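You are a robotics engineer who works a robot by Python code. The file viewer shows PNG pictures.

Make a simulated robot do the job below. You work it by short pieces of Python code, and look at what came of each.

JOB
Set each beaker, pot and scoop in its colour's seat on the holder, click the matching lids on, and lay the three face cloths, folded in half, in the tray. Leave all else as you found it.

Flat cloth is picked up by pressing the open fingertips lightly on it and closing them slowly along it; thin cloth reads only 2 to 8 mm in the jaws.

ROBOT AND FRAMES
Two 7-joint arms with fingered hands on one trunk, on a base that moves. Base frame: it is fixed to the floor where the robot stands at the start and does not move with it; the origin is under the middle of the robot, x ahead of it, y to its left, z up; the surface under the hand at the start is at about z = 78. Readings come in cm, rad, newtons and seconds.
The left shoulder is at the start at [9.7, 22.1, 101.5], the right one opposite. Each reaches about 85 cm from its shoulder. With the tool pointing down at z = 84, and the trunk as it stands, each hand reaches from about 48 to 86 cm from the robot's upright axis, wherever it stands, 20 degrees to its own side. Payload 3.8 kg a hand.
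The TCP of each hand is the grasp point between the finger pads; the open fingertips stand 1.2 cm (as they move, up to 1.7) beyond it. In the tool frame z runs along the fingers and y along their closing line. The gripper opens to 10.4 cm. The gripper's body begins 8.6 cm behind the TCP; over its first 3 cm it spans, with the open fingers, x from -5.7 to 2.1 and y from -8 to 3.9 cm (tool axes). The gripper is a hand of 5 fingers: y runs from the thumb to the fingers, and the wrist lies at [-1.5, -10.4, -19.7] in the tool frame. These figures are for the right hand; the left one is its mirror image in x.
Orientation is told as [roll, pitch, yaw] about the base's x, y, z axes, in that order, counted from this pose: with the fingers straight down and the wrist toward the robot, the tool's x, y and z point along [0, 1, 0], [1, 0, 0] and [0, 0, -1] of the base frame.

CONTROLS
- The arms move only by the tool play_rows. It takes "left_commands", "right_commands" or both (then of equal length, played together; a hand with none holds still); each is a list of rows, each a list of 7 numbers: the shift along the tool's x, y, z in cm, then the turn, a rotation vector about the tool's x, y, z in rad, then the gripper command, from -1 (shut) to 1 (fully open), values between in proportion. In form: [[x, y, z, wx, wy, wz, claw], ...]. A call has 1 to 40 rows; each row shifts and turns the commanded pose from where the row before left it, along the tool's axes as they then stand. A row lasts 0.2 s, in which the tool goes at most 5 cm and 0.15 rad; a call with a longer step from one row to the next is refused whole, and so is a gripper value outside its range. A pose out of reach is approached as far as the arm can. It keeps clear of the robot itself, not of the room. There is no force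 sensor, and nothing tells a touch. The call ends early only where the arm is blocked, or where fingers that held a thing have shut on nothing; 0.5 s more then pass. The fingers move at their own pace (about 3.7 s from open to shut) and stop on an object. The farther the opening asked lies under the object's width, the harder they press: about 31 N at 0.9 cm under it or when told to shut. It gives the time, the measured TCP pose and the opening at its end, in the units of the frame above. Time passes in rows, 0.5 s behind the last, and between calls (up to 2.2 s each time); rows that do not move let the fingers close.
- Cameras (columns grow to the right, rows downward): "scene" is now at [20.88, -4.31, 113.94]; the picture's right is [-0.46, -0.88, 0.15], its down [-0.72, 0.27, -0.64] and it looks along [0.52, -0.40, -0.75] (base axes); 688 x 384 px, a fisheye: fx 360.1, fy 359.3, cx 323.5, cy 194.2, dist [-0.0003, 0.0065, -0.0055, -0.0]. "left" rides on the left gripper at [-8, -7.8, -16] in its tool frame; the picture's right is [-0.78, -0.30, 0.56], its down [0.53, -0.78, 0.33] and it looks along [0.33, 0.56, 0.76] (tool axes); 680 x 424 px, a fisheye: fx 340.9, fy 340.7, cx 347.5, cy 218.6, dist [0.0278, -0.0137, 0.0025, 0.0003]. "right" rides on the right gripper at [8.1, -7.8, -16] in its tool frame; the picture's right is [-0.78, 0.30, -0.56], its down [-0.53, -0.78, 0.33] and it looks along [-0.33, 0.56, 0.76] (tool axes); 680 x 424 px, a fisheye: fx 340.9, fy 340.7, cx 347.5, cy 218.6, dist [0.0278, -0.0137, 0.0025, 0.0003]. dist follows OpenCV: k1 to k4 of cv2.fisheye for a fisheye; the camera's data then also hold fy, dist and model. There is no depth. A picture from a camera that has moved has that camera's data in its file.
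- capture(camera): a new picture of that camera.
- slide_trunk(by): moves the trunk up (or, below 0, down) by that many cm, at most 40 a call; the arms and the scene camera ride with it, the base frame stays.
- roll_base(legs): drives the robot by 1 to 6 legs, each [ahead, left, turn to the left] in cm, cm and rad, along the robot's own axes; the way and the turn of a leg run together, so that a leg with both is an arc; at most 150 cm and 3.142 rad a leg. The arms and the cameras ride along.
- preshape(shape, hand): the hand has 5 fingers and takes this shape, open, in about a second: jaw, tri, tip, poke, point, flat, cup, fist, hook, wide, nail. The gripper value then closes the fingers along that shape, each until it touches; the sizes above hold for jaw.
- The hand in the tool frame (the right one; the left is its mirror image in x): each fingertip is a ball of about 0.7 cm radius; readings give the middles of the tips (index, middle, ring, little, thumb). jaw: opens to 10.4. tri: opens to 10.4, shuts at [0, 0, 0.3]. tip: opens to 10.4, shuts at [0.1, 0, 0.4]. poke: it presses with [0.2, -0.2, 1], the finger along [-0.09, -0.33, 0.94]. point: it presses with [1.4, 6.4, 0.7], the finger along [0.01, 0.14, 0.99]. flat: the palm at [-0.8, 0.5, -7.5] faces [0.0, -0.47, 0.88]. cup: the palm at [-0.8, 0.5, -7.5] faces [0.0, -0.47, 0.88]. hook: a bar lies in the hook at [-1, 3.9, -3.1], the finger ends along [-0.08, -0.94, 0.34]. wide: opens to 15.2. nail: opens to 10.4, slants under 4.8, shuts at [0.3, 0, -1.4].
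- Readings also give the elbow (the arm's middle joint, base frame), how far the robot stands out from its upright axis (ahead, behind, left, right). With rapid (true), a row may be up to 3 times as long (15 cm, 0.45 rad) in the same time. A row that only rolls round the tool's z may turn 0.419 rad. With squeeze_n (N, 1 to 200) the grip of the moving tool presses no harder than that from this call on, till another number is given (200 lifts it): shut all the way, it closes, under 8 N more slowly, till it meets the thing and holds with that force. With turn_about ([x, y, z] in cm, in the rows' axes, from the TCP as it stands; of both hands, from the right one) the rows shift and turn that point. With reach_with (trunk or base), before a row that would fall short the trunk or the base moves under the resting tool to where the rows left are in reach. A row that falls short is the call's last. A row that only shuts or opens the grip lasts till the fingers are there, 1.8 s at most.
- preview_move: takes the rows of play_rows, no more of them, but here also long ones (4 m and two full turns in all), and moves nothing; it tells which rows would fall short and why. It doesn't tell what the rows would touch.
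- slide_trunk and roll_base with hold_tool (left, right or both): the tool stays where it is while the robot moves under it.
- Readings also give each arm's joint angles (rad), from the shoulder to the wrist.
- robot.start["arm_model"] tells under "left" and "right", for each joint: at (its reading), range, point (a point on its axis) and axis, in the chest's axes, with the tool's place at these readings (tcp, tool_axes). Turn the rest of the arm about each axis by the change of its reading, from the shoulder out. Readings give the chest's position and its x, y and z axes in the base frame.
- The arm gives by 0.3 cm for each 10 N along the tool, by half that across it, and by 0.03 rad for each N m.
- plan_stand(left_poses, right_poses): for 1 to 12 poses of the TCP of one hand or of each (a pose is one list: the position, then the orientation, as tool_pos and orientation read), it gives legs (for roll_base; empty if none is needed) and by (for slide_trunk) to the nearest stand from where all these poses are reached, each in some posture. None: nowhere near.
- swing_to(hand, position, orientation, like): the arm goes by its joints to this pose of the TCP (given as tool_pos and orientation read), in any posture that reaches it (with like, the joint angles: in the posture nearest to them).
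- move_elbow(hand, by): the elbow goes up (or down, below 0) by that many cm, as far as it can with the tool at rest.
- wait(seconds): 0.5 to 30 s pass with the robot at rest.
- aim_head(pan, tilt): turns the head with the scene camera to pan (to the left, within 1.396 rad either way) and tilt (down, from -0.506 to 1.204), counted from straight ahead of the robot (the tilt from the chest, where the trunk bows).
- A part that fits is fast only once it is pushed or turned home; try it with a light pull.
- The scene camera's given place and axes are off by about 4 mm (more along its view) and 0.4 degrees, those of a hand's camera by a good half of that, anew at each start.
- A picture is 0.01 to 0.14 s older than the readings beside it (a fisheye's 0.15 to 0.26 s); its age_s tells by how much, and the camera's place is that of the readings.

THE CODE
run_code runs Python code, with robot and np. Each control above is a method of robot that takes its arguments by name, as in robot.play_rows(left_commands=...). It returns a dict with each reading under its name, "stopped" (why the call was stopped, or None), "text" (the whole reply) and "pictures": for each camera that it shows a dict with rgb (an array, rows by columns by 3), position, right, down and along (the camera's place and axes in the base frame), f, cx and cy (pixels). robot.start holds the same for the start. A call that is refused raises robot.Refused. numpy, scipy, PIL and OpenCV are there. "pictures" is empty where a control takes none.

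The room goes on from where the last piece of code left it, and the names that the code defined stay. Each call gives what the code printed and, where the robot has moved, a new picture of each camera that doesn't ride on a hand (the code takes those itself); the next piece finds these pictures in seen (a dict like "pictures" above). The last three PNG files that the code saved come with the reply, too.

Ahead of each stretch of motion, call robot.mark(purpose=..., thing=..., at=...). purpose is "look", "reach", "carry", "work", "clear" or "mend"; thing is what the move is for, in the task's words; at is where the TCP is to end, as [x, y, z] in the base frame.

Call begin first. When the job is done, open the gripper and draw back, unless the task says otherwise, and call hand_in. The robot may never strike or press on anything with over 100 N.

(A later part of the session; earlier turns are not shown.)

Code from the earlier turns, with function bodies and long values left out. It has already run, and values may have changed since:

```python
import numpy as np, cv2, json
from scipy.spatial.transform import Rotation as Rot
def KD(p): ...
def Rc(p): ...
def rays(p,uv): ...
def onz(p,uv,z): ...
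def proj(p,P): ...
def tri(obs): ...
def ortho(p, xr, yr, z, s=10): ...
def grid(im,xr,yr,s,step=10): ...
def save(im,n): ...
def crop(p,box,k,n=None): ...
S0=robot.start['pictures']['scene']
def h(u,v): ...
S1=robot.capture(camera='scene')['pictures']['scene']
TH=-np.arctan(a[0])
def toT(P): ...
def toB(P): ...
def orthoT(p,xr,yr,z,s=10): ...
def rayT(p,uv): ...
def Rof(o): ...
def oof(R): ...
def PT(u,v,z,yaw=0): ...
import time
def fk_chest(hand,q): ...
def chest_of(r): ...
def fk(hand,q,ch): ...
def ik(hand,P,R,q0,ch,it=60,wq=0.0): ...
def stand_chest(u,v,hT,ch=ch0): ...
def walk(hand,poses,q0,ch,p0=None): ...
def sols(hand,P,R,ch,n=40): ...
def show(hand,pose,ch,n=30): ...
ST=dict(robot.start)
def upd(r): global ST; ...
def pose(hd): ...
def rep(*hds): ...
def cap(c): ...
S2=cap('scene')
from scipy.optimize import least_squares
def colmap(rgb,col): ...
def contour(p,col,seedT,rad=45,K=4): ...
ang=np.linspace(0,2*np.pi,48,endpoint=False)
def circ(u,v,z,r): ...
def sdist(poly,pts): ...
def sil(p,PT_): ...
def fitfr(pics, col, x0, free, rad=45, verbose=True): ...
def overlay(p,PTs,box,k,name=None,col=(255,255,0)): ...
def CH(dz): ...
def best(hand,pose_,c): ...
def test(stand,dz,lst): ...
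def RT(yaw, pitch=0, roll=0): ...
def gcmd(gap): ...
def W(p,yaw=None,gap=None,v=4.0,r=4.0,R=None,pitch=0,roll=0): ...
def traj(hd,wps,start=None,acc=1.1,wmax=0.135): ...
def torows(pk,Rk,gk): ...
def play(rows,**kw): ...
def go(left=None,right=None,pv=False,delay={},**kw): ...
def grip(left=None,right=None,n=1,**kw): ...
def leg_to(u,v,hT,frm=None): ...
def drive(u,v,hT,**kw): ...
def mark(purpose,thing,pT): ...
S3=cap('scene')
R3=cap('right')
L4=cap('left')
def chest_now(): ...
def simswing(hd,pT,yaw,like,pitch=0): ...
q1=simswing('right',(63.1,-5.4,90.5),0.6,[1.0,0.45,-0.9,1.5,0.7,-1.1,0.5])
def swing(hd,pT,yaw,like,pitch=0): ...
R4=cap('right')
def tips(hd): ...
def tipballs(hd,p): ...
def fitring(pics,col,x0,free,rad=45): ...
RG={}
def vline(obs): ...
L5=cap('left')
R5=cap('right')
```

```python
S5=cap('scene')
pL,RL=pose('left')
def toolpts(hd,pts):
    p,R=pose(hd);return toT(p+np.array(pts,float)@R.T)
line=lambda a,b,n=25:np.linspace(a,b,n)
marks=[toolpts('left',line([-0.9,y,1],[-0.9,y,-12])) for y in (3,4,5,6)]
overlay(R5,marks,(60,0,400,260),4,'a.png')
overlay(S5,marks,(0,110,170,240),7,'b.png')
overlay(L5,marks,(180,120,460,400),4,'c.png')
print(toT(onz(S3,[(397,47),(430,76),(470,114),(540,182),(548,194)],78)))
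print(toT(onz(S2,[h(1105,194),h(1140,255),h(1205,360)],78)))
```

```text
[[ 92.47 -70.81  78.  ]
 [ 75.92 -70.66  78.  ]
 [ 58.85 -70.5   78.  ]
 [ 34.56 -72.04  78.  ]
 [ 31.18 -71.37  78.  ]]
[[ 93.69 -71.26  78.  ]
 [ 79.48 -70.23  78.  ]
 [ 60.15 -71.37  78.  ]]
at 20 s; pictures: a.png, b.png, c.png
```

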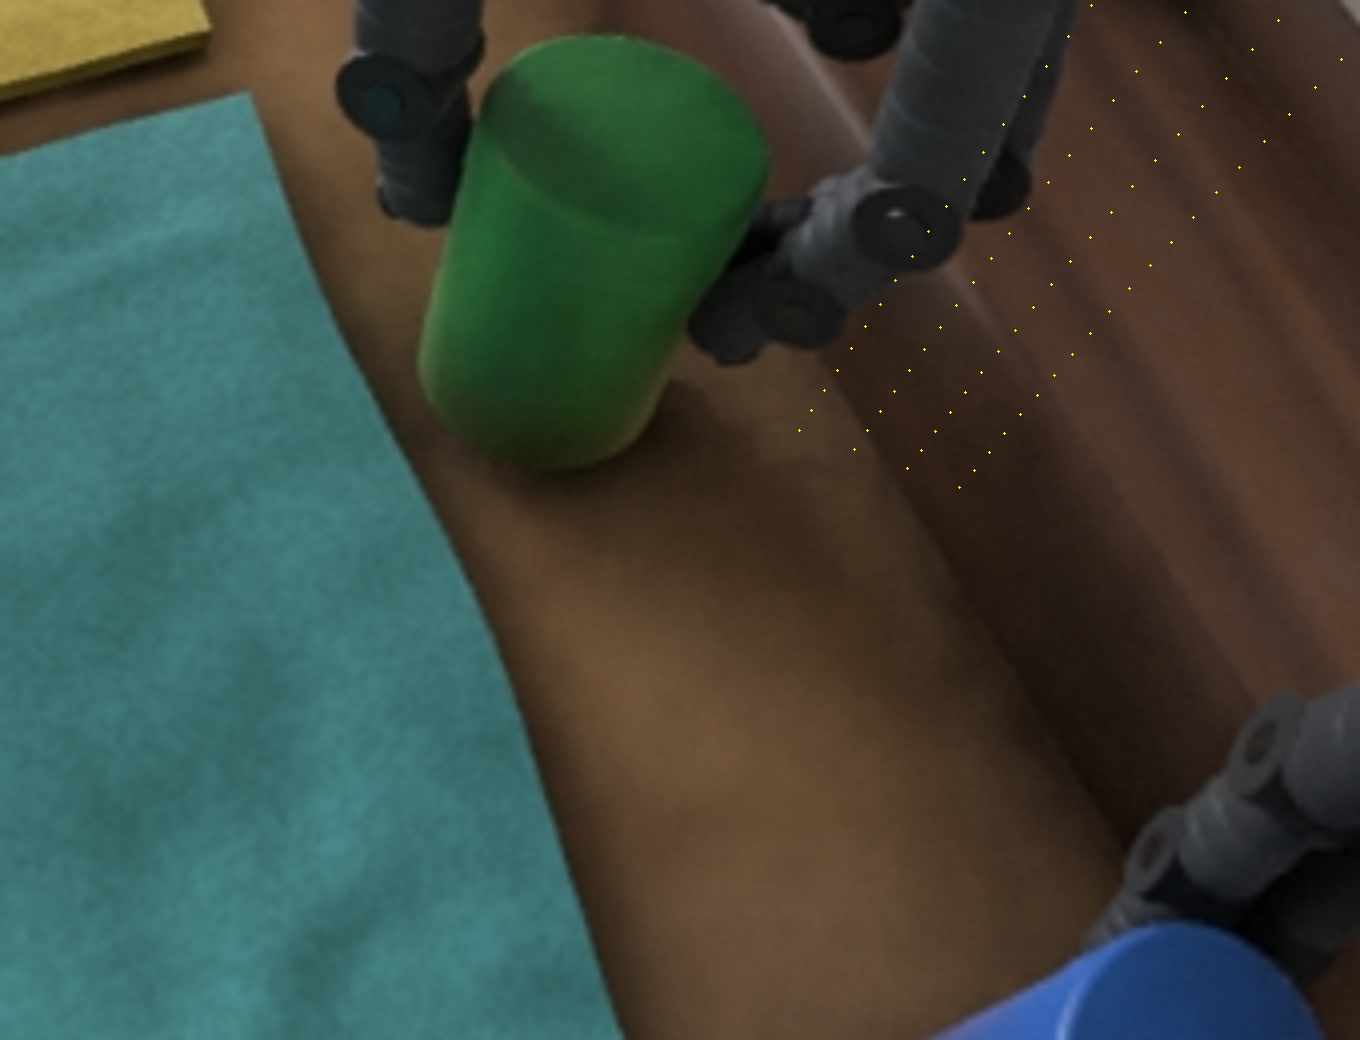

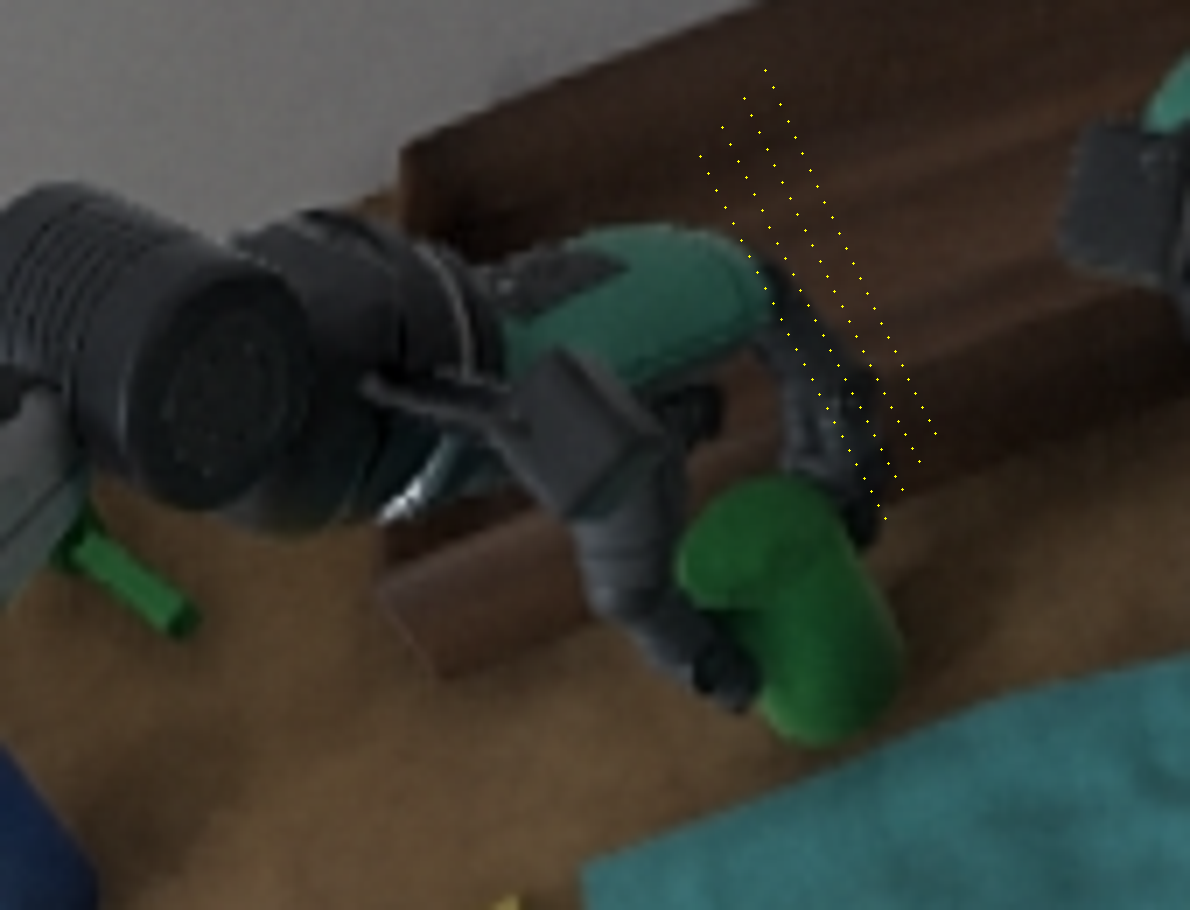

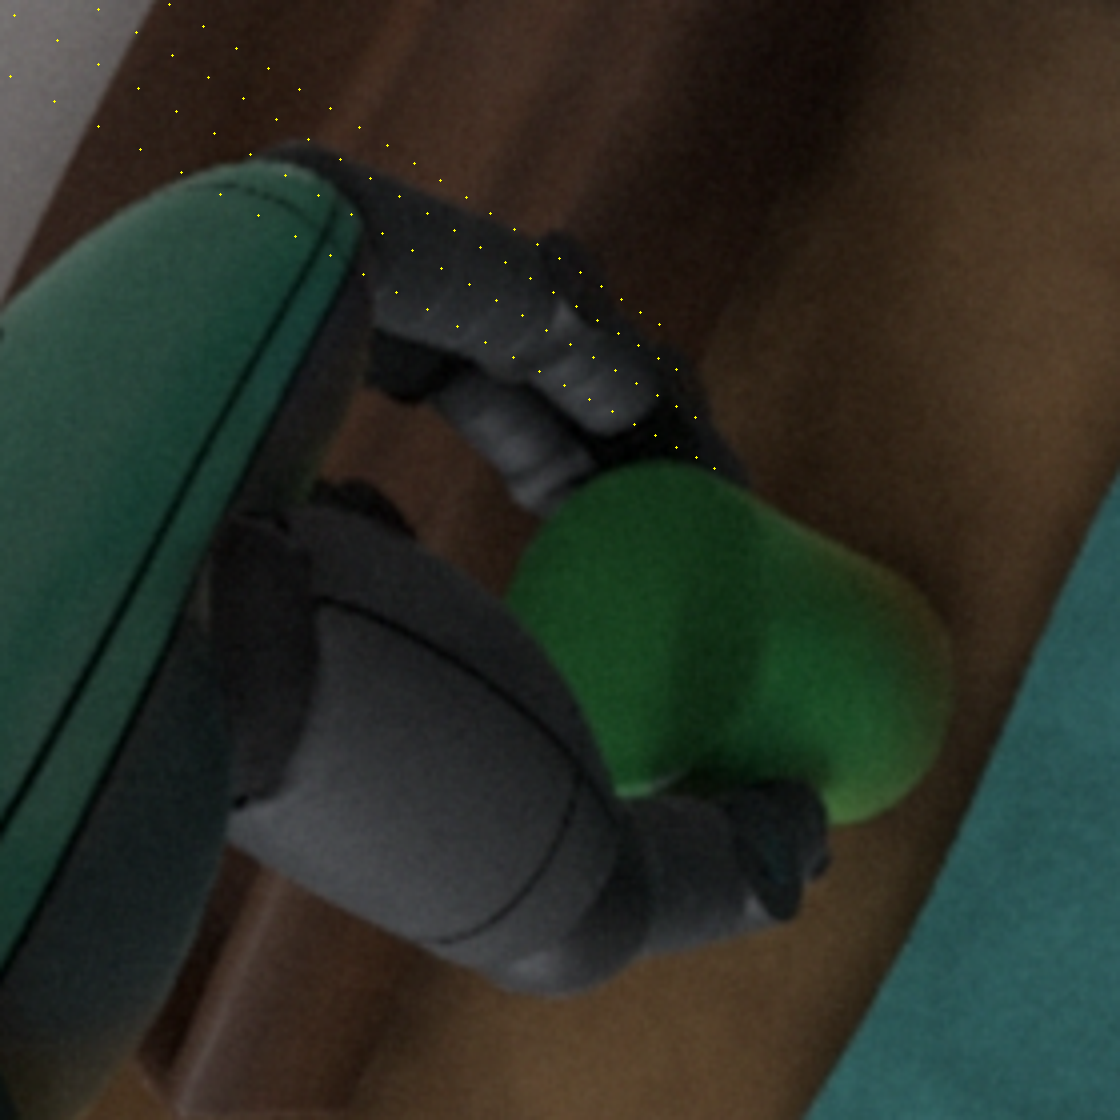

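```python
lstL=[('left','gps',(53.5,-66.6,84,-0.67)),('left','gps hi',(53.5,-62,92,-0.67)),('left','redpot',(79,-53,82.6,-0.6)),('left','rps',(53.3,-42.8,84,-0.9)),('left','rps hi',(53.3,-42.8,92,-0.9)),('left','gbk',(77.8,-17.6,85,-0.3)),('left','rbk',(83.3,-28.6,85,-0.4)),
 ('left','gbs',(45.6,-63.4,86,-0.9)),('left','gbs hi',(45.6,-63.4,96,-0.9)),('left','rbs',(45.4,-39.8,86,-1.0)),('left','rbs hi',(45.4,-39.8,95,-1.0)),('left','rlid',(83,-42.5,80,-0.5)),('left','blid',(64,-62.5,80,-0.8)),('left','glid',(65,-22,80,-0.4)),
 ('right','bps',(53.5,-54.7,84,-0.2)),('right','rest',(30,-52,95,-0.3))]
for s in [(7,-20,-0.75),(4,-21,-0.75)]: test(s,13,lstL)
```

```text
stand (7, -20, -0.75) 13
   left gps (53.5, -66.6, 84, -0.67) margin 0.46 q [ 1.25  0.06 -1.2   0.98  0.48 -1.21  1.02] elbow [ 44.34 -26.07 104.84]
   left gps hi (53.5, -62, 92, -0.67) margin 0.57 q [ 1.29  0.25 -1.15  1.36  0.56 -1.44  1.03] elbow [ 48.48 -21.93 106.32]
   left redpot (79, -53, 82.6, -0.6) margin 0.41 q [ 1.34  0.25 -1.03  0.44  0.79 -0.83  0.39] elbow [ 48.84 -22.36 107.93]
   left rps (53.3, -42.8, 84, -0.9) margin 0.46 q [ 0.92  0.94 -1.1   2.05  0.6  -1.19  0.94] elbow [ 51.24  -0.91 103.92]
   left rps hi (53.3, -42.8, 92, -0.9) margin 0.38 q [ 1.04  0.95 -1.    2.13  0.76 -1.36  0.9 ] elbow [ 52.32  -1.52 106.11]
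   left gbk (77.8, -17.6, 85, -0.3) margin 0.79 q [ 0.65  1.48 -0.81  1.73  0.93 -0.85  0.93] elbow [ 48.1   11.44 113.49]
   left rbk (83.3, -28.6, 85, -0.4) margin 1.04 q [ 1.02  1.05 -0.93  1.31  0.89 -0.97  0.64] elbow [ 52.13   1.09 107.37]
   left gbs (45.6, -63.4, 86, -0.9) margin 0.61 q [ 1.19  0.21 -1.24  1.43  0.52 -1.32  0.98] elbow [ 46.74 -22.09 103.22]
   left gbs hi (45.6, -63.4, 96, -0.9) margin 0.52 q [ 1.33  0.21 -1.15  1.49  0.64 -1.49  0.94] elbow [ 47.93 -23.36 107.36]
   left rbs (45.4, -39.8, 86, -1.0) margin 0.18 q [ 0.94  1.02 -1.18  2.33  0.57 -1.27  1.04] elbow [ 51.34   1.07 105.31]
   left rbs hi (45.4, -39.8, 95, -1.0) margin 0.11 q [ 0.97  0.97 -0.91  2.4   0.79 -1.5   0.95] elbow [ 51.91  -0.47 105.65]
   left rlid (83, -42.5, 80, -0.5) margin 0.75 q [ 1.15  0.54 -0.91  0.78  0.73 -0.88  0.47] elbow [ 51.43 -13.21 104.46]
   left blid (64, -62.5, 80, -0.8) margin 0.57 q [ 1.23  0.17 -1.15  0.79  0.65 -0.92  0.64] elbow [ 46.53 -23.39 104.49]
   left glid (65, -22, 80, -0.4) margin 0.41 q [ 0.5   1.51 -0.89  2.1   0.56 -0.9   1.35] elbow [ 47.51  12.15 113.49]
   right bps (53.5, -54.7, 84, -0.2) margin 0.66 q [ 1.17  0.26 -1.23  1.38  0.73 -1.07  0.53] elbow [ 10.63 -60.24 102.84]
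   right rest (30, -52, 95, -0.3) margin 0.06 q [ 0.58  0.59 -0.57  2.45  0.6  -1.74  0.55] elbow [ -5.2  -59.2   94.92]
stand (4, -21, -0.75) 13
   left gps (53.5, -66.6, 84, -0.67) margin 0.50 q [ 1.26  0.1  -1.18  0.96  0.51 -1.17  0.96] elbow [ 42.24 -26.27 105.04]
   left gps hi (53.5, -62, 92, -0.67) margin 0.61 q [ 1.3   0.3  -1.13  1.33  0.59 -1.4   0.97] elbow [ 46.25 -21.82 106.51]
   left redpot (79, -53, 82.6, -0.6) --
   left rps (53.3, -42.8, 84, -0.9) margin 0.51 q [ 0.92  0.98 -1.07  2.    0.66 -1.13  0.87] elbow [ 48.3   -0.76 104.65]
   left rps hi (53.3, -42.8, 92, -0.9) margin 0.43 q [ 1.03  1.   -0.97  2.08  0.81 -1.29  0.82] elbow [ 49.26  -1.15 106.78]
   left gbk (77.8, -17.6, 85, -0.3) margin 0.92 q [ 0.69  1.43 -0.8   1.59  0.99 -0.84  0.8 ] elbow [ 45.6    9.57 112.34]
   left rbk (83.3, -28.6, 85, -0.4) margin 1.07 q [ 1.06  0.99 -0.92  1.15  0.93 -0.94  0.51] elbow [ 49.53  -1.55 107.26]
   left gbs (45.6, -63.4, 86, -0.9) margin 0.67 q [ 1.19  0.27 -1.21  1.42  0.55 -1.28  0.93] elbow [ 44.73 -21.74 103.37]
   left gbs hi (45.6, -63.4, 96, -0.9) margin 0.55 q [ 1.33  0.26 -1.13  1.49  0.67 -1.46  0.89] elbow [ 45.94 -22.92 107.42]
   left rbs (45.4, -39.8, 86, -1.0) margin 0.22 q [ 0.93  1.1  -1.14  2.3   0.63 -1.19  0.97] elbow [ 48.18   1.94 106.48]
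   left rbs hi (45.4, -39.8, 95, -1.0) margin 0.15 q [ 0.96  1.06 -0.87  2.37  0.85 -1.41  0.88] elbow [ 48.75   0.87 106.99]
   left rlid (83, -42.5, 80, -0.5) margin 0.44 q [ 1.15  0.22  0.13  0.48  0.01 -0.88 -0.  ] elbow [ 45.89 -20.62 104.3 ]
   left blid (64, -62.5, 80, -0.8) margin 0.57 q [ 1.25  0.16 -1.12  0.68  0.71 -0.87  0.53] elbow [ 43.64 -24.73 105.19]
   left glid (65, -22, 80, -0.4) margin 0.51 q [ 0.52  1.51 -0.88  2.    0.63 -0.83  1.26] elbow [ 44.56  11.09 113.52]
   right bps (53.5, -54.7, 84, -0.2) margin 0.55 q [ 1.2   0.15 -1.24  1.23  0.73 -1.04  0.51] elbow [ 10.45 -59.33 103.54]
   right rest (30, -52, 95, -0.3) margin 0.15 q [ 0.65  0.49 -0.65  2.36  0.54 -1.76  0.56] elbow [ -4.79 -59.67  94.64]
at 20 s; pictures: none, as the robot has not moved
```

```python
mark('carry','green and blue pots',(55,-1,91))
go(left=[W((62.5,10.0,88),r=3),W((55,20,91),-0.35)],right=[W((63.1,-4.75,88),r=3),W((56,-1,91),0.55)])
rep()
def after(u,v,hT):
    x,y,hh=ST['robot x, y, heading']
    for k in ('left_tool_pos','right_tool_pos','left_elbow','right_elbow'):
        P=Rot.from_euler('z',hT+TH-hh).apply(np.array(ST[k])-[x,y,0])+toB([u,v,0]);print(k,toT(P))
after(7,-20.5,-0.73)
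L6=cap('left');R6=cap('right')
save(np.hstack([crop(L6,(220,150,480,424),3),crop(R6,(220,150,480,424),3)]),'a.png')
```

```text
t 22.2 base T [ 2.64 -3.31] 0.007 chest z 116.89 out [59.0, 36.0, 56.0, 39.0]
left T [54.94 19.97 91.05] rpy 0.004 0.000 -0.349 gap 3.46 elbow [ 19.64  45.11 110.9 ] q [ 1.18  1.19 -1.15  1.99  1.09 -1.    0.48]
right T [55.92 -0.98 90.98] rpy -0.004 -0.003 0.550 gap 3.63 elbow [ 30.83 -34.25 100.79] q [ 1.04  0.4  -0.98  1.76  0.68 -1.36  0.51]
left_tool_pos [ 61.37 -38.4   91.05]
right_tool_pos [ 48.03 -54.58  90.98]
left_elbow [ 52.12   3.95 110.9 ]
right_elbow [  7.1  -62.35 100.79]
at 22 s; pictures: scene, a.png
```

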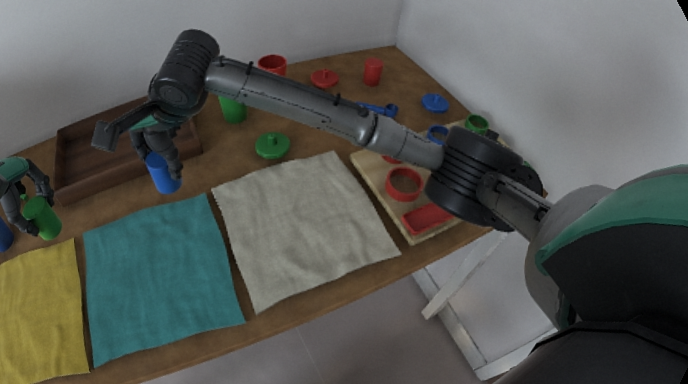

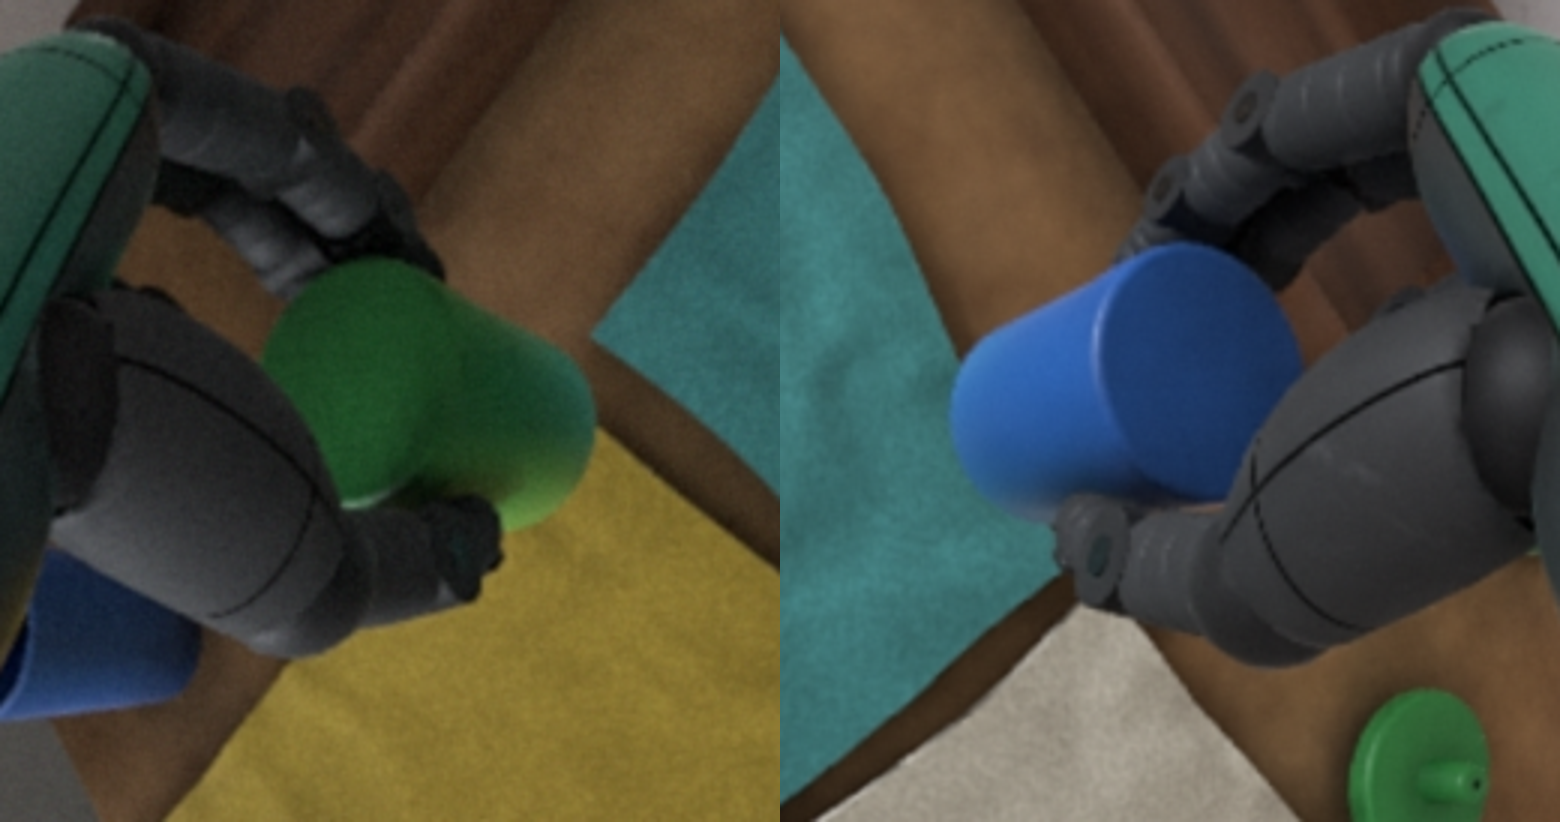

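```python
mark('carry','blue and green pots to the holder',(48,-54.6,91))
drive(7,-20.3,-0.73);upd(robot.aim_head(pan=0.05,tilt=0.75));rep()
S7=cap('scene');L7=cap('left');R7=cap('right')
crop(S7,(0,0,688,384),2,'a.png');crop(L7,(0,0,680,424),2,'b.png');crop(R7,(0,0,680,424),2,'c.png');
```

```text
leg [ 10.32 -14.67  -0.74] took 2.8
t 26.3 base T [  6.81 -20.22] -0.753 chest z 116.91 out [59.0, 36.0, 56.0, 39.0]
left T [ 60.44 -39.26  91.04] rpy 0.004 0.002 -1.108 gap 3.43 elbow [ 51.99   3.29 110.9 ] q [ 1.18  1.19 -1.15  1.99  1.09 -1.    0.48]
right T [ 46.74 -55.17  90.96] rpy -0.003 -0.003 -0.208 gap 3.43 elbow [  5.68 -62.13 100.81] q [ 1.04  0.4  -0.98  1.76  0.68 -1.36  0.51]
at 26 s; pictures: scene, a.png, b.png, c.png
```

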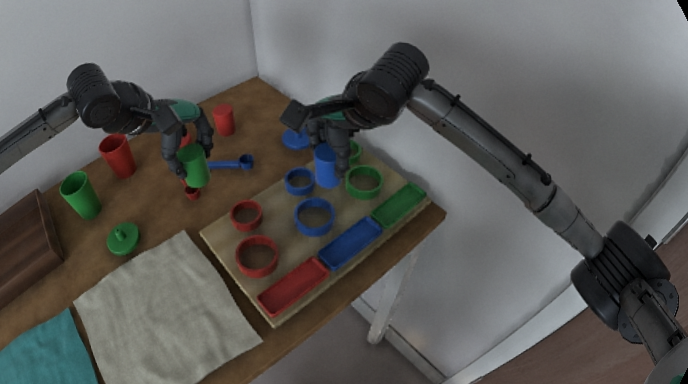

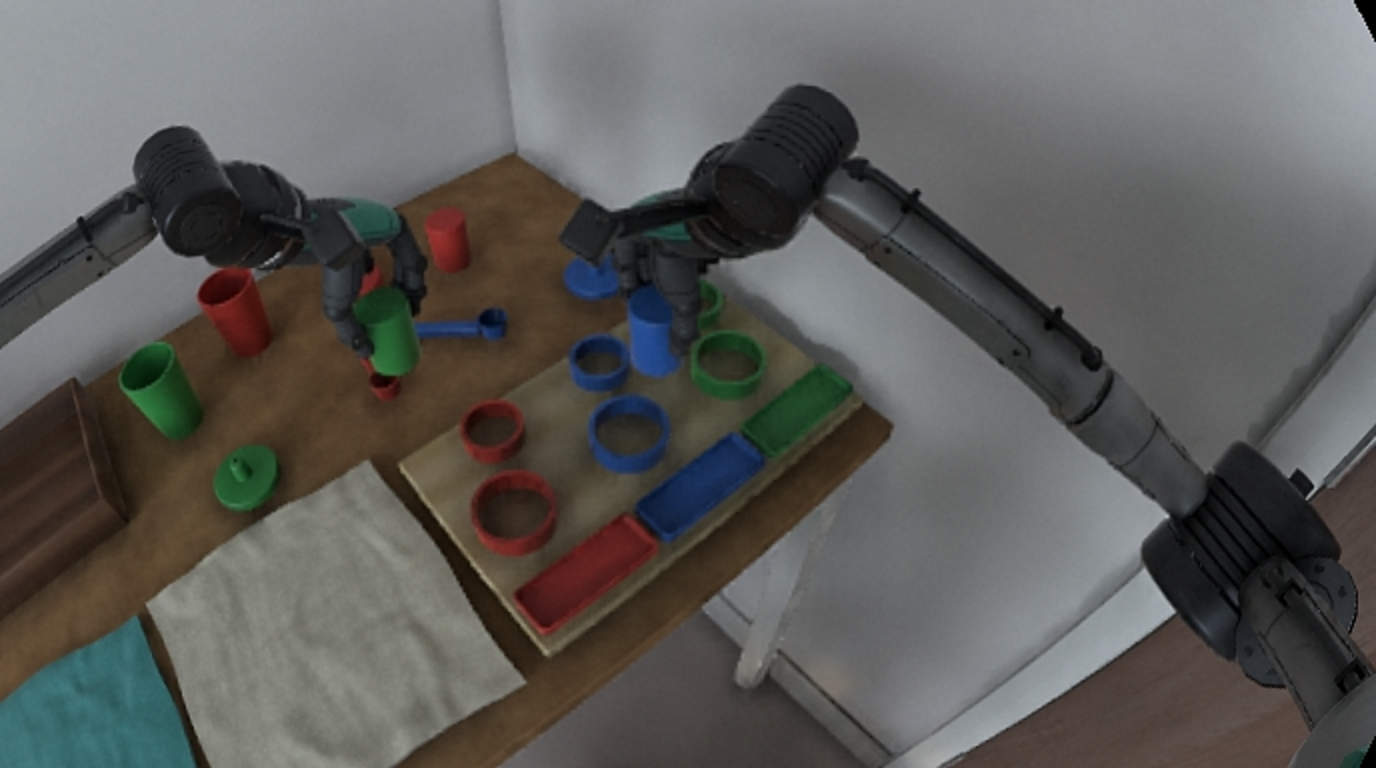

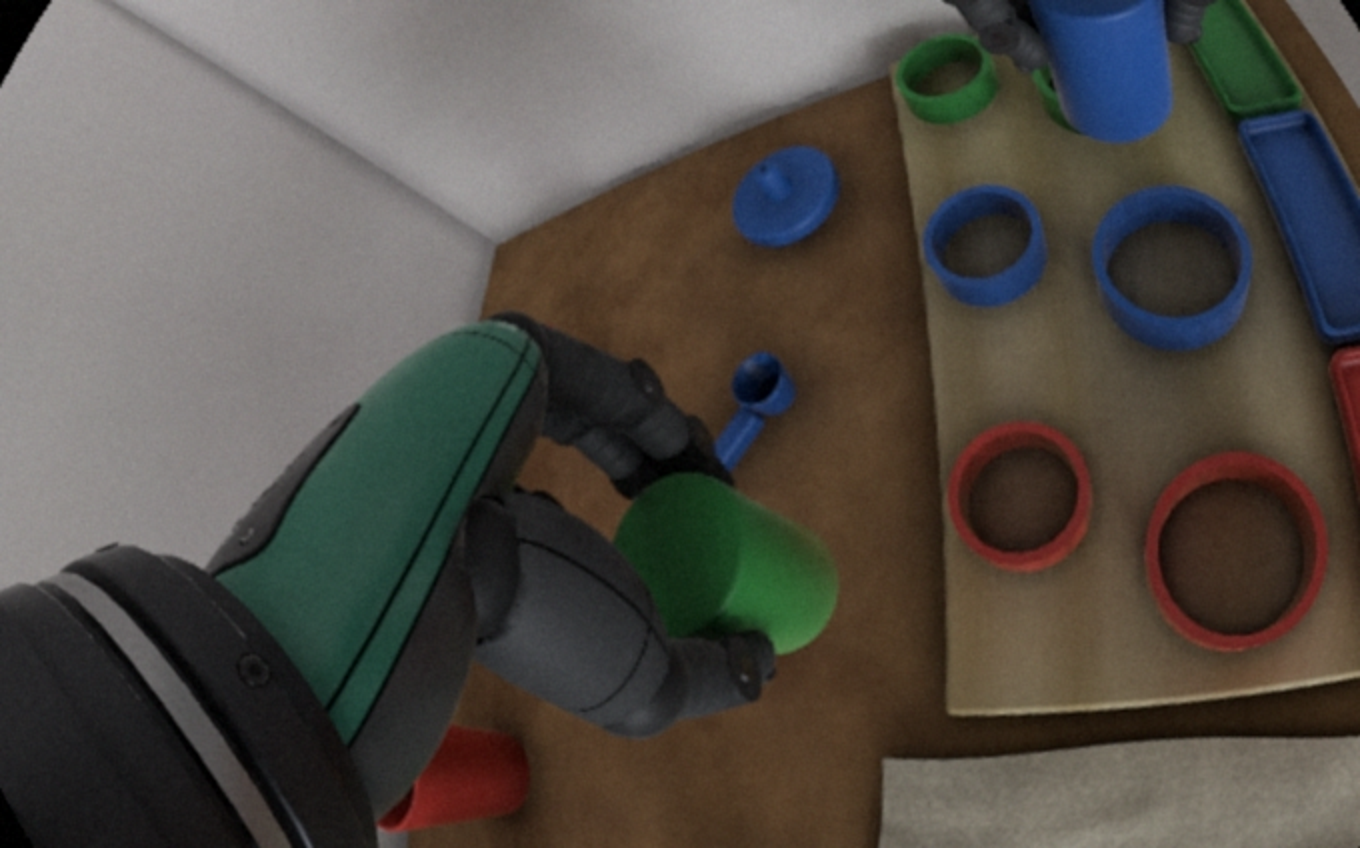

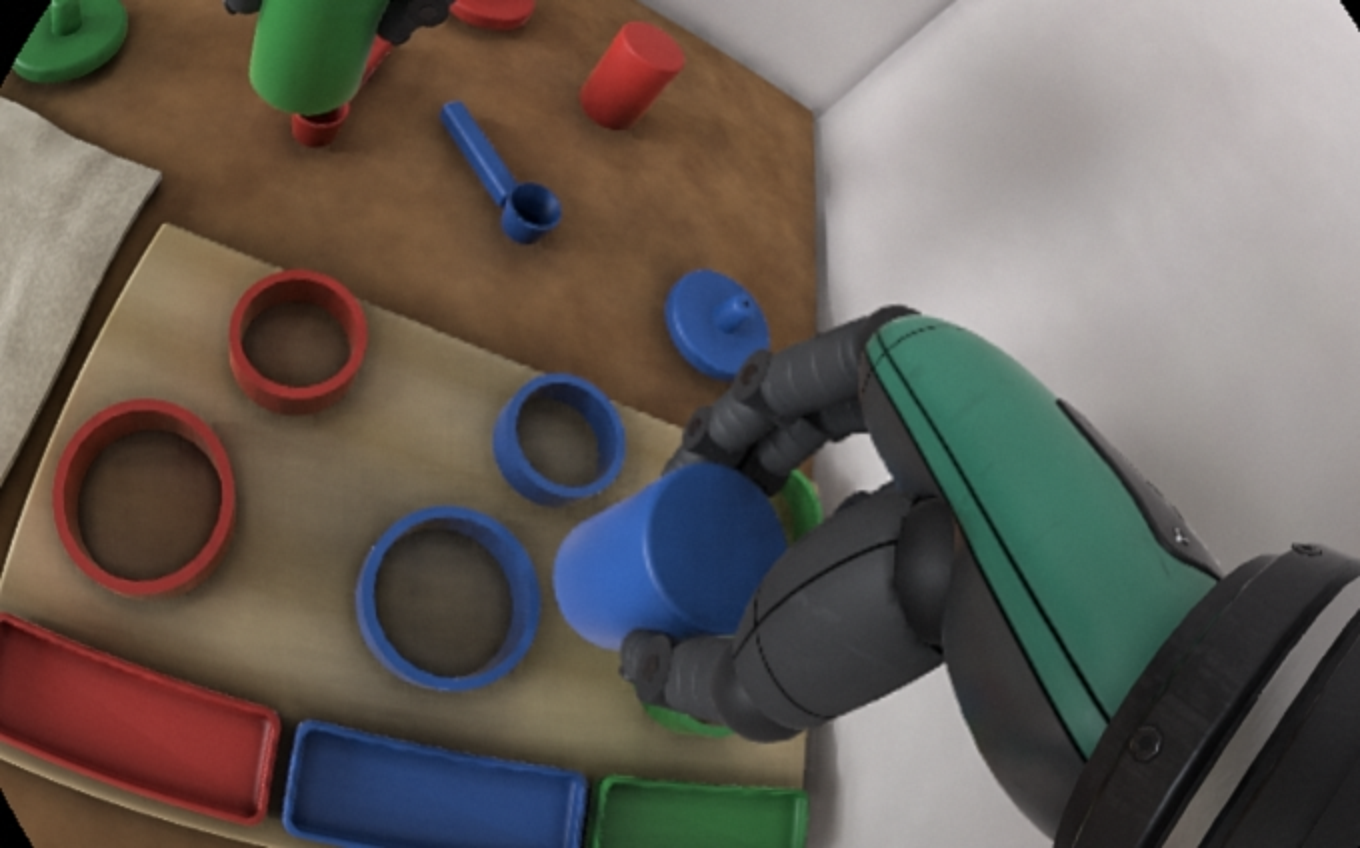

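```python
from scipy.ndimage import map_coordinates
def lab(p):
    if '_lab' not in p:
        f=cv2.GaussianBlur(p['rgb'].astype(np.float32)/255,(0,0),0.7);L=cv2.cvtColor(f,cv2.COLOR_RGB2Lab);p['_lab']=L
    return p['_lab']
def iscol(Lab,col):
    a,b=Lab[...,1],Lab[...,2]
    if col=='blue': return b<-12
    if col=='green': return (a<-12)&(b>4)
    if col=='red': return a>20
def resample(poly,step=2.0):
    q=np.vstack([poly,poly[:1]]);s=np.r_[0,np.cumsum(np.linalg.norm(np.diff(q,axis=0),axis=1))];t=np.arange(0,s[-1],step)
    P=np.stack([np.interp(t,s,q[:,0]),np.interp(t,s,q[:,1])],1);d=np.roll(P,-1,0)-np.roll(P,1,0);n=np.stack([d[:,1],-d[:,0]],1);n/=np.linalg.norm(n,axis=1)[:,None]
    if ((P-P.mean(0))*n).sum()<0:n=-n
    return P,n
def edges(p,poly,col,w,sign=1,nogrey=True):
    # sign=1: colour lies inside the outline; -1: outside of it
    P,n=resample(poly);n=n*sign;t=np.arange(-w-3,w+3.01,0.25);X=P[:,None,:]+t[None,:,None]*n[:,None,:];Lb=lab(p)
    H,W_=Lb.shape[:2];ok=(X[...,0].min(1)>1)&(X[...,0].max(1)<W_-2)&(X[...,1].min(1)>1)&(X[...,1].max(1)<H-2)
    V=np.stack([map_coordinates(Lb[...,k],[X[...,1],X[...,0]],order=1,mode='nearest') for k in range(3)],-1)
    G=np.linalg.norm((V[:,4:]-V[:,:-4])*[0.8,1,1],axis=2);tt=t[2:-2];G=G*(np.abs(tt)<=w)*np.exp(-0.5*(tt/(1.3*w))**2)
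    i=G.argmax(1);out=[]
    for j in np.where(ok)[0]:
        k=i[j]+2
        if G[j,i[j]]<3 or abs(t[k])>=w: continue
        vin=V[j,max(0,k-10)];vo=V[j,min(len(t)-1,k+10)]
        if not iscol(vin,col) or iscol(vo,col): continue
        if nogrey and np.hypot(vo[1],vo[2])<4 and vo[0]<45: continue
        out.append(P[j]+t[k]*n[j])
    return np.array(out).reshape(-1,2)
def efit(pics,col,model,x0,free,ws=(7,4,2.5),prior=None,show=None,rad=55,quiet=False,nogrey=True):
    x=np.array(x0,float);free=list(free)
    for w in ws:
        E=[edges(p,sil(p,model(x)),col,w,nogrey=nogrey) for p in pics]
        def res(y):
            z=x.copy();z[free]=y;M=model(z);r=[sdist(sil(p,M),e) for p,e in zip(pics,E) if len(e)]
            if prior: r.append(np.array([(z[k]-x0[k])/s for k,s in prior.items()]))
            return np.concatenate(r)
        def jac(y):
            r0=res(y);return np.stack([(res(y+0.004*np.eye(len(y))[k])-r0)/0.004 for k in range(len(y))],1)
        s=least_squares(res,x[free],jac=jac,loss='cauchy',f_scale=max(0.4,w/6));x[free]=s.x
    if not quiet: print(col,x,'n',[len(e) for e in E],'med %.2f'%np.median(np.abs(s.fun)))
    if show:
        ims=[]
        for p,e in zip(pics,E):
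            S_=sil(p,model(x));c=S_.mean(0).astype(int);box=(c[0]-rad,c[1]-rad,c[0]+rad,c[1]+rad);k=max(2,int(520/(2*rad)));im=crop(p,box,k)
            for a in resample(S_,3)[0]: cv2.circle(im,tuple(np.round((a-box[:2]+0.5)*k-0.5).astype(int).tolist()),1,(255,255,0),-1)
            for a in e: cv2.circle(im,tuple(np.round((a-box[:2]+0.5)*k-0.5).astype(int).tolist()),1,(255,0,255),-1)
            ims.append(im)
        save(np.hstack(ims),show)
    return x
def cyl(x):
    # u,v,z0 (bottom middle), height, r0, r1, tilt toward +u, tilt toward +v
    tu,tv=(x[6],x[7]) if len(x)>6 else (0,0)
    R=Rot.from_rotvec([-tv,tu,0]).as_matrix()
    return np.vstack([circ(0,0,0,x[4]),circ(0,0,x[3],x[5])])@R.T+x[:3]
def ringm(x): return cyl([x[0],x[1],x[2],x[3],x[4],x[4]])
for nm,col,x0 in [('rp','red',[53.3,-42.8,79.3,1.9,2.65]),('bp','blue',[53.4,-54.7,79.3,1.9,2.65]),('rb','red',[45.4,-39.8,79.3,2.0,3.3]),('bb','blue',[45.5,-51.7,79.3,2.0,3.3])]:
    print(nm);x=efit([S7,L7,R7],col,ringm,x0,[0,1,2,3,4],ws=(10,6,4,2.5),show='a.png' if nm=='bp' else None)
    for p in (S7,L7,R7): efit([p],col,ringm,[x[0],x[1],79.3,x[3],x[4]],[0,1,3,4],ws=(8,4,2.5))
print('held');pr=toT(pose('right')[0]);pl=toT(pose('left')[0])
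x=efit([S7,L7,R7],'blue',cyl,[pr[0]-0.1,pr[1],pr[2]-4.6,5.85,2.15,2.25,0,0],range(8),show='b.png');print(x[:3]-pr)
x=efit([R7],'blue',cyl,[pr[0]-0.1,pr[1],pr[2]-4.6,5.85,2.15,2.25,0,0],[0,1,4,5]);print(x[:3]-pr)
x=efit([S7,L7,R7],'green',cyl,[pl[0],pl[1]+0.3,pl[2]-4.6,5.85,2.15,2.25,0,0],range(8),show='c.png');print(x[:3]-pl)
x=efit([L7],'green',cyl,[pl[0],pl[1]+0.3,pl[2]-4.6,5.85,2.15,2.25,0,0],[0,1,4,5]);print(x[:3]-pl)
```

```text
rp
red [ 53.14 -43.38  79.29   2.02   2.79] n [16, 116, 6] med 0.17
red [ 53.6  -42.65  79.3    1.92   2.78] n [28] med 0.13
red [ 53.14 -43.4   79.3    1.92   2.81] n [116] med 0.02
red [ 53.84 -41.81  79.3    1.99   2.87] n [90] med 0.21
bp
blue [ 52.98 -53.27  82.59   1.44   2.55] n [11, 97, 95] med 0.44
blue [ 53.8  -54.54  79.3    1.93   2.77] n [37] med 0.07
blue [ 53.42 -55.5   79.3   12.7    2.79] n [64] med 0.24
blue [ 54.38 -54.11  79.3   24.7    2.86] n [61] med 0.24
rb
red [ 45.25 -39.7   78.85   5.52   2.78] n [16, 94, 68] med 0.62
red [ 45.67 -39.52  79.3    1.97   3.44] n [43] med 0.14
red [ 44.88 -40.43  79.3    1.45   3.55] n [151] med 0.24
red [ 45.8  -38.27  79.3    0.02   3.83] n [149] med 0.02
bb
blue [ 45.66 -50.99  81.79   1.84   3.18] n [14, 117, 67] med 0.28
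blue [ 45.76 -51.42  79.3    2.04   3.43] n [58] med 0.22
blue [ 45.27 -52.47  79.3    2.06   3.48] n [118] med 0.16
blue [ 45.96 -51.14  79.3    2.08   3.55] n [146] med 0.21
held
blue [ 46.68 -54.79  87.37   5.28   2.2    2.47   0.01  -0.07] n [20, 28, 78] med 0.16
[-0.07  0.38 -3.59]
blue [ 47.06 -55.48  86.36   5.85   2.44   2.45   0.     0.  ] n [86] med 0.26
[ 0.32 -0.31 -4.6 ]
green [ 60.15 -39.09  87.26   5.78   2.1    2.26  -0.01   0.  ] n [25, 55, 4] med 0.23
[-0.29  0.17 -3.78]
green [ 60.66 -39.27  86.44   5.85   2.28   2.36   0.     0.  ] n [54] med 0.16
[ 0.21 -0.01 -4.6 ]
at 26 s; pictures: a.png, b.png, c.png
```

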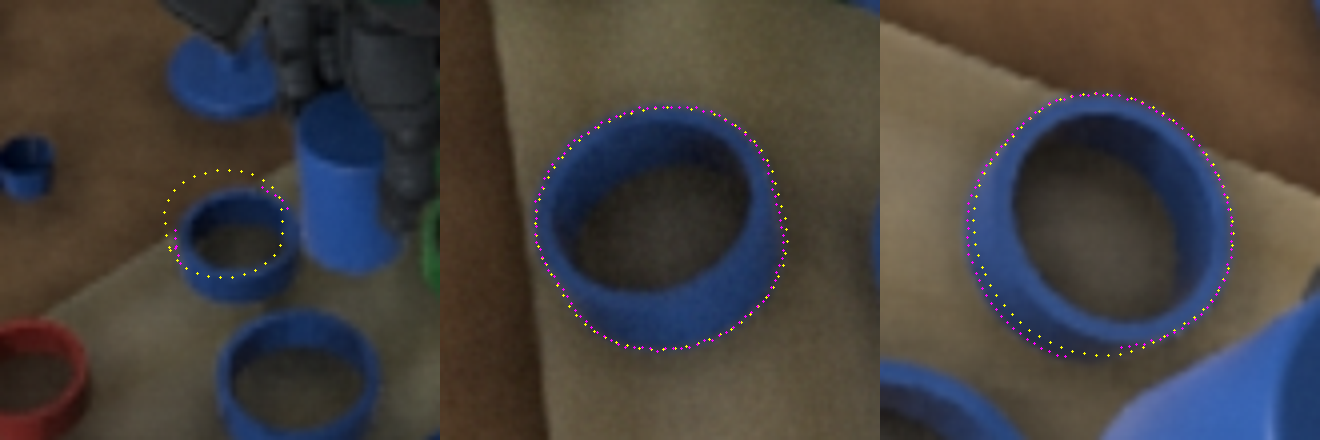

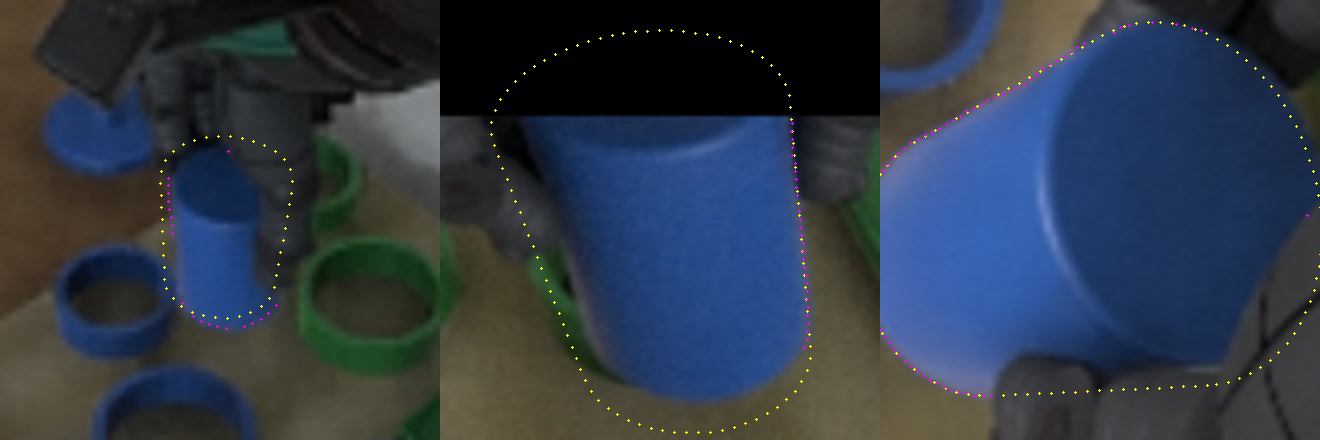

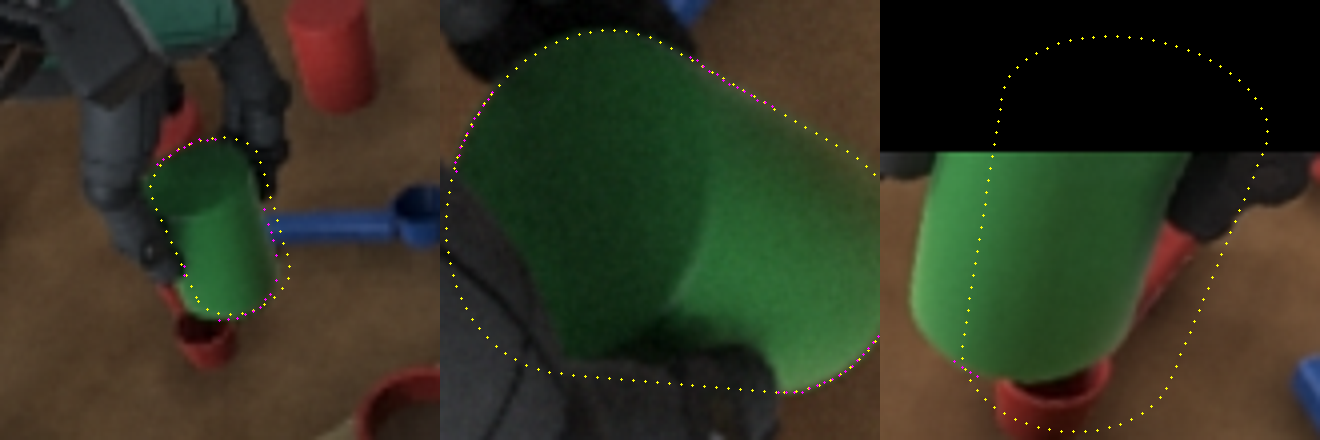

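```python
def adj(p,d):
    q={k:v for k,v in p.items()};Rz=Rot.from_rotvec(np.array(d[3:6])*0.01).as_matrix()
    q['position']=np.array(p['position'])+toB(d[:3])
    for k in ('right','down','along'): q[k]=Rz@np.array(p[k])
    return q
def bundle(pics,objs,X,prior,sig,D=None,ws=(5,3,2),fix=()):
    # objs: (colour, model(X)->points, picture indices); X: dict of numbers; sig: per picture (cm, 0.01 rad) or None
    for p in pics: lab(p)
    X=dict(X);X0=dict(X);keys=[k for k in X if k not in fix];D=np.zeros((len(pics),6)) if D is None else D.copy();fr=[i for i,s in enumerate(sig) if s]
    def unpack(y):
        Z=dict(X);Z.update(zip(keys,y[:len(keys)]));Dd=D.copy();Dd[fr]=y[len(keys):].reshape(-1,6);return Z,Dd
    y=np.r_[[X[k] for k in keys],D[fr].ravel()]
    for w in ws:
        Z,Dd=unpack(y);Q=[adj(p,d) for p,d in zip(pics,Dd)]
        E=[[edges(Q[i],sil(Q[i],m(Z)),c,w) for i in ii] for c,m,ii in objs]
        def res(y):
            Z,Dd=unpack(y);Q=[adj(p,d) for p,d in zip(pics,Dd)];r=[]
            for (c,m,ii),Es in zip(objs,E):
                M=m(Z);r+=[sdist(sil(Q[i],M),e) for i,e in zip(ii,Es) if len(e)]
            r=np.concatenate(r);f=max(0.4,w/6);r=np.sign(r)*f*np.sqrt(np.log1p((r/f)**2))*0.6
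            return np.r_[r,[(Z[k]-X0[k])/s for k,s in prior.items()],np.concatenate([Dd[i]/np.repeat(sig[i],3) for i in fr]) if fr else []]
        def jac(y):
            r0=res(y);return np.stack([(res(y+0.003*np.eye(len(y))[k])-r0)/0.003 for k in range(len(y))],1)
        s=least_squares(res,y,jac=jac,max_nfev=12);y=s.x
    Z,Dd=unpack(y);return Z,Dd,E,np.median(np.abs(s.fun))/0.6
def showfit(pics,Dd,objs,Z,name,rad=70,center=None):
    ims=[]
    for i,(p,d) in enumerate(zip(pics,Dd)):
        q=adj(p,d);ms=[m(Z) for c,m,ii in objs if i in ii]
        c=proj(q,toB(center if center is not None else ms[0].mean(0))).astype(int);r_=rad[i] if np.ndim(rad) else rad;box=(c[0]-r_,c[1]-r_,c[0]+r_,c[1]+r_);k=int(np.ceil(560/(2*r_)));im=crop(p,box,k)
        for M in ms:
            for a in resample(sil(q,M),12/k)[0]: cv2.circle(im,tuple(np.round((a-box[:2]+0.5)*k-0.5).astype(int).tolist()),1,(255,255,0),-1)
        ims.append(cv2.resize(im,(560,560),interpolation=cv2.INTER_AREA))
    save(np.hstack(ims),name)
X=dict(rpu=53.6,rpv=-42.65,bpu=53.75,bpv=-54.55,gpu=53.9,gpv=-66.45,rbu=45.67,rbv=-39.52,bbu=45.76,bbv=-51.42,zb=79.3,hp=1.95,hb=2.0,rp=2.77,rb=3.43)
def rm(n): return lambda Z: ringm([Z[n+'u'],Z[n+'v'],Z['zb'],Z['h'+n[1]],Z['r'+n[1]]])
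objs=[('red',rm('rp'),[0,1,2]),('blue',rm('bp'),[0,1,2]),('red',rm('rb'),[0,1,2]),('blue',rm('bb'),[0,1,2]),('green',rm('gp'),[1])]
D=np.zeros((3,6));D[1,:3]=[0.55,0.75,-0.4];D[2,:3]=[-0.2,-1.0,-0.9]
t=time.time()
Z,D7,E,m=bundle([S7,L7,R7],objs,X,{},[None,(0.6,1.0),(0.6,1.0)],D,ws=(6,3,2),fix=('zb',))
print({k:round(float(v),2) for k,v in Z.items()},m,time.time()-t);print(D7);print([[len(e) for e in Es] for Es in E])
showfit([S7,L7,R7],D7,objs,Z,'a.png',rad=[70,140,140],center=[49.5,-47,80])
ZR=Z
X=dict(bu=pr[0],bv=pr[1]-0.5,bz=pr[2]-4.8,gu=pl[0]+0.4,gv=pl[1]+0.6,gz=pl[2]-4.8,h=5.85,r0=2.2,r1=2.25,btu=0,btv=0,gtu=0,gtv=0)
pm=lambda n:(lambda Z:cyl([Z[n+'u'],Z[n+'v'],Z[n+'z'],Z['h'],Z['r0'],Z['r1'],Z[n+'tu']*0.1,Z[n+'tv']*0.1]))
objs2=[('blue',pm('b'),[0,1,2]),('green',pm('g'),[0,1,2])]
Z,_,E,m=bundle([S7,L7,R7],objs2,X,{},[None]*3,D7,ws=(10,6,3,2))
print({k:round(float(v),2) for k,v in Z.items()},m,pr,pl);print([[len(e) for e in Es] for Es in E])
showfit([S7,L7,R7],D7,objs2[:1],Z,'b.png',rad=[40,70,70]);showfit([S7,L7,R7],D7,objs2[1:],Z,'c.png',rad=[40,70,70])
```

```text
{'rpu': 53.66, 'rpv': -42.57, 'bpu': 53.92, 'bpv': -54.54, 'gpu': 54.18, 'gpv': -66.53, 'rbu': 45.57, 'rbv': -39.5, 'bbu': 45.83, 'bbv': -51.47, 'zb': 79.3, 'hp': 1.86, 'hb': 2.06, 'rp': 2.79, 'rb': 3.43} 0.21185350799365424 1.6715927124023438
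[[ 0.    0.    0.    0.    0.    0.  ]
 [ 0.56  0.61 -0.19  0.58 -0.3  -0.29]
 [ 0.41 -0.48 -0.75  0.72  0.83 -1.99]]
[[30, 116, 90], [39, 97, 96], [42, 151, 125], [59, 117, 146], [53]]
{'bu': 46.78, 'bv': -55.48, 'bz': 86.52, 'gu': 61.02, 'gv': -38.51, 'gz': 86.7, 'h': 6.04, 'r0': 2.25, 'r1': 2.15, 'btu': -0.1, 'btv': 0.47, 'gtu': -0.53, 'gtv': -0.02} 0.1927712396109446 [ 46.74 -55.17  90.96] [ 60.44 -39.26  91.04]
[[24, 61, 89], [39, 53, 65]]
at 26 s; pictures: a.png, b.png, c.png
```

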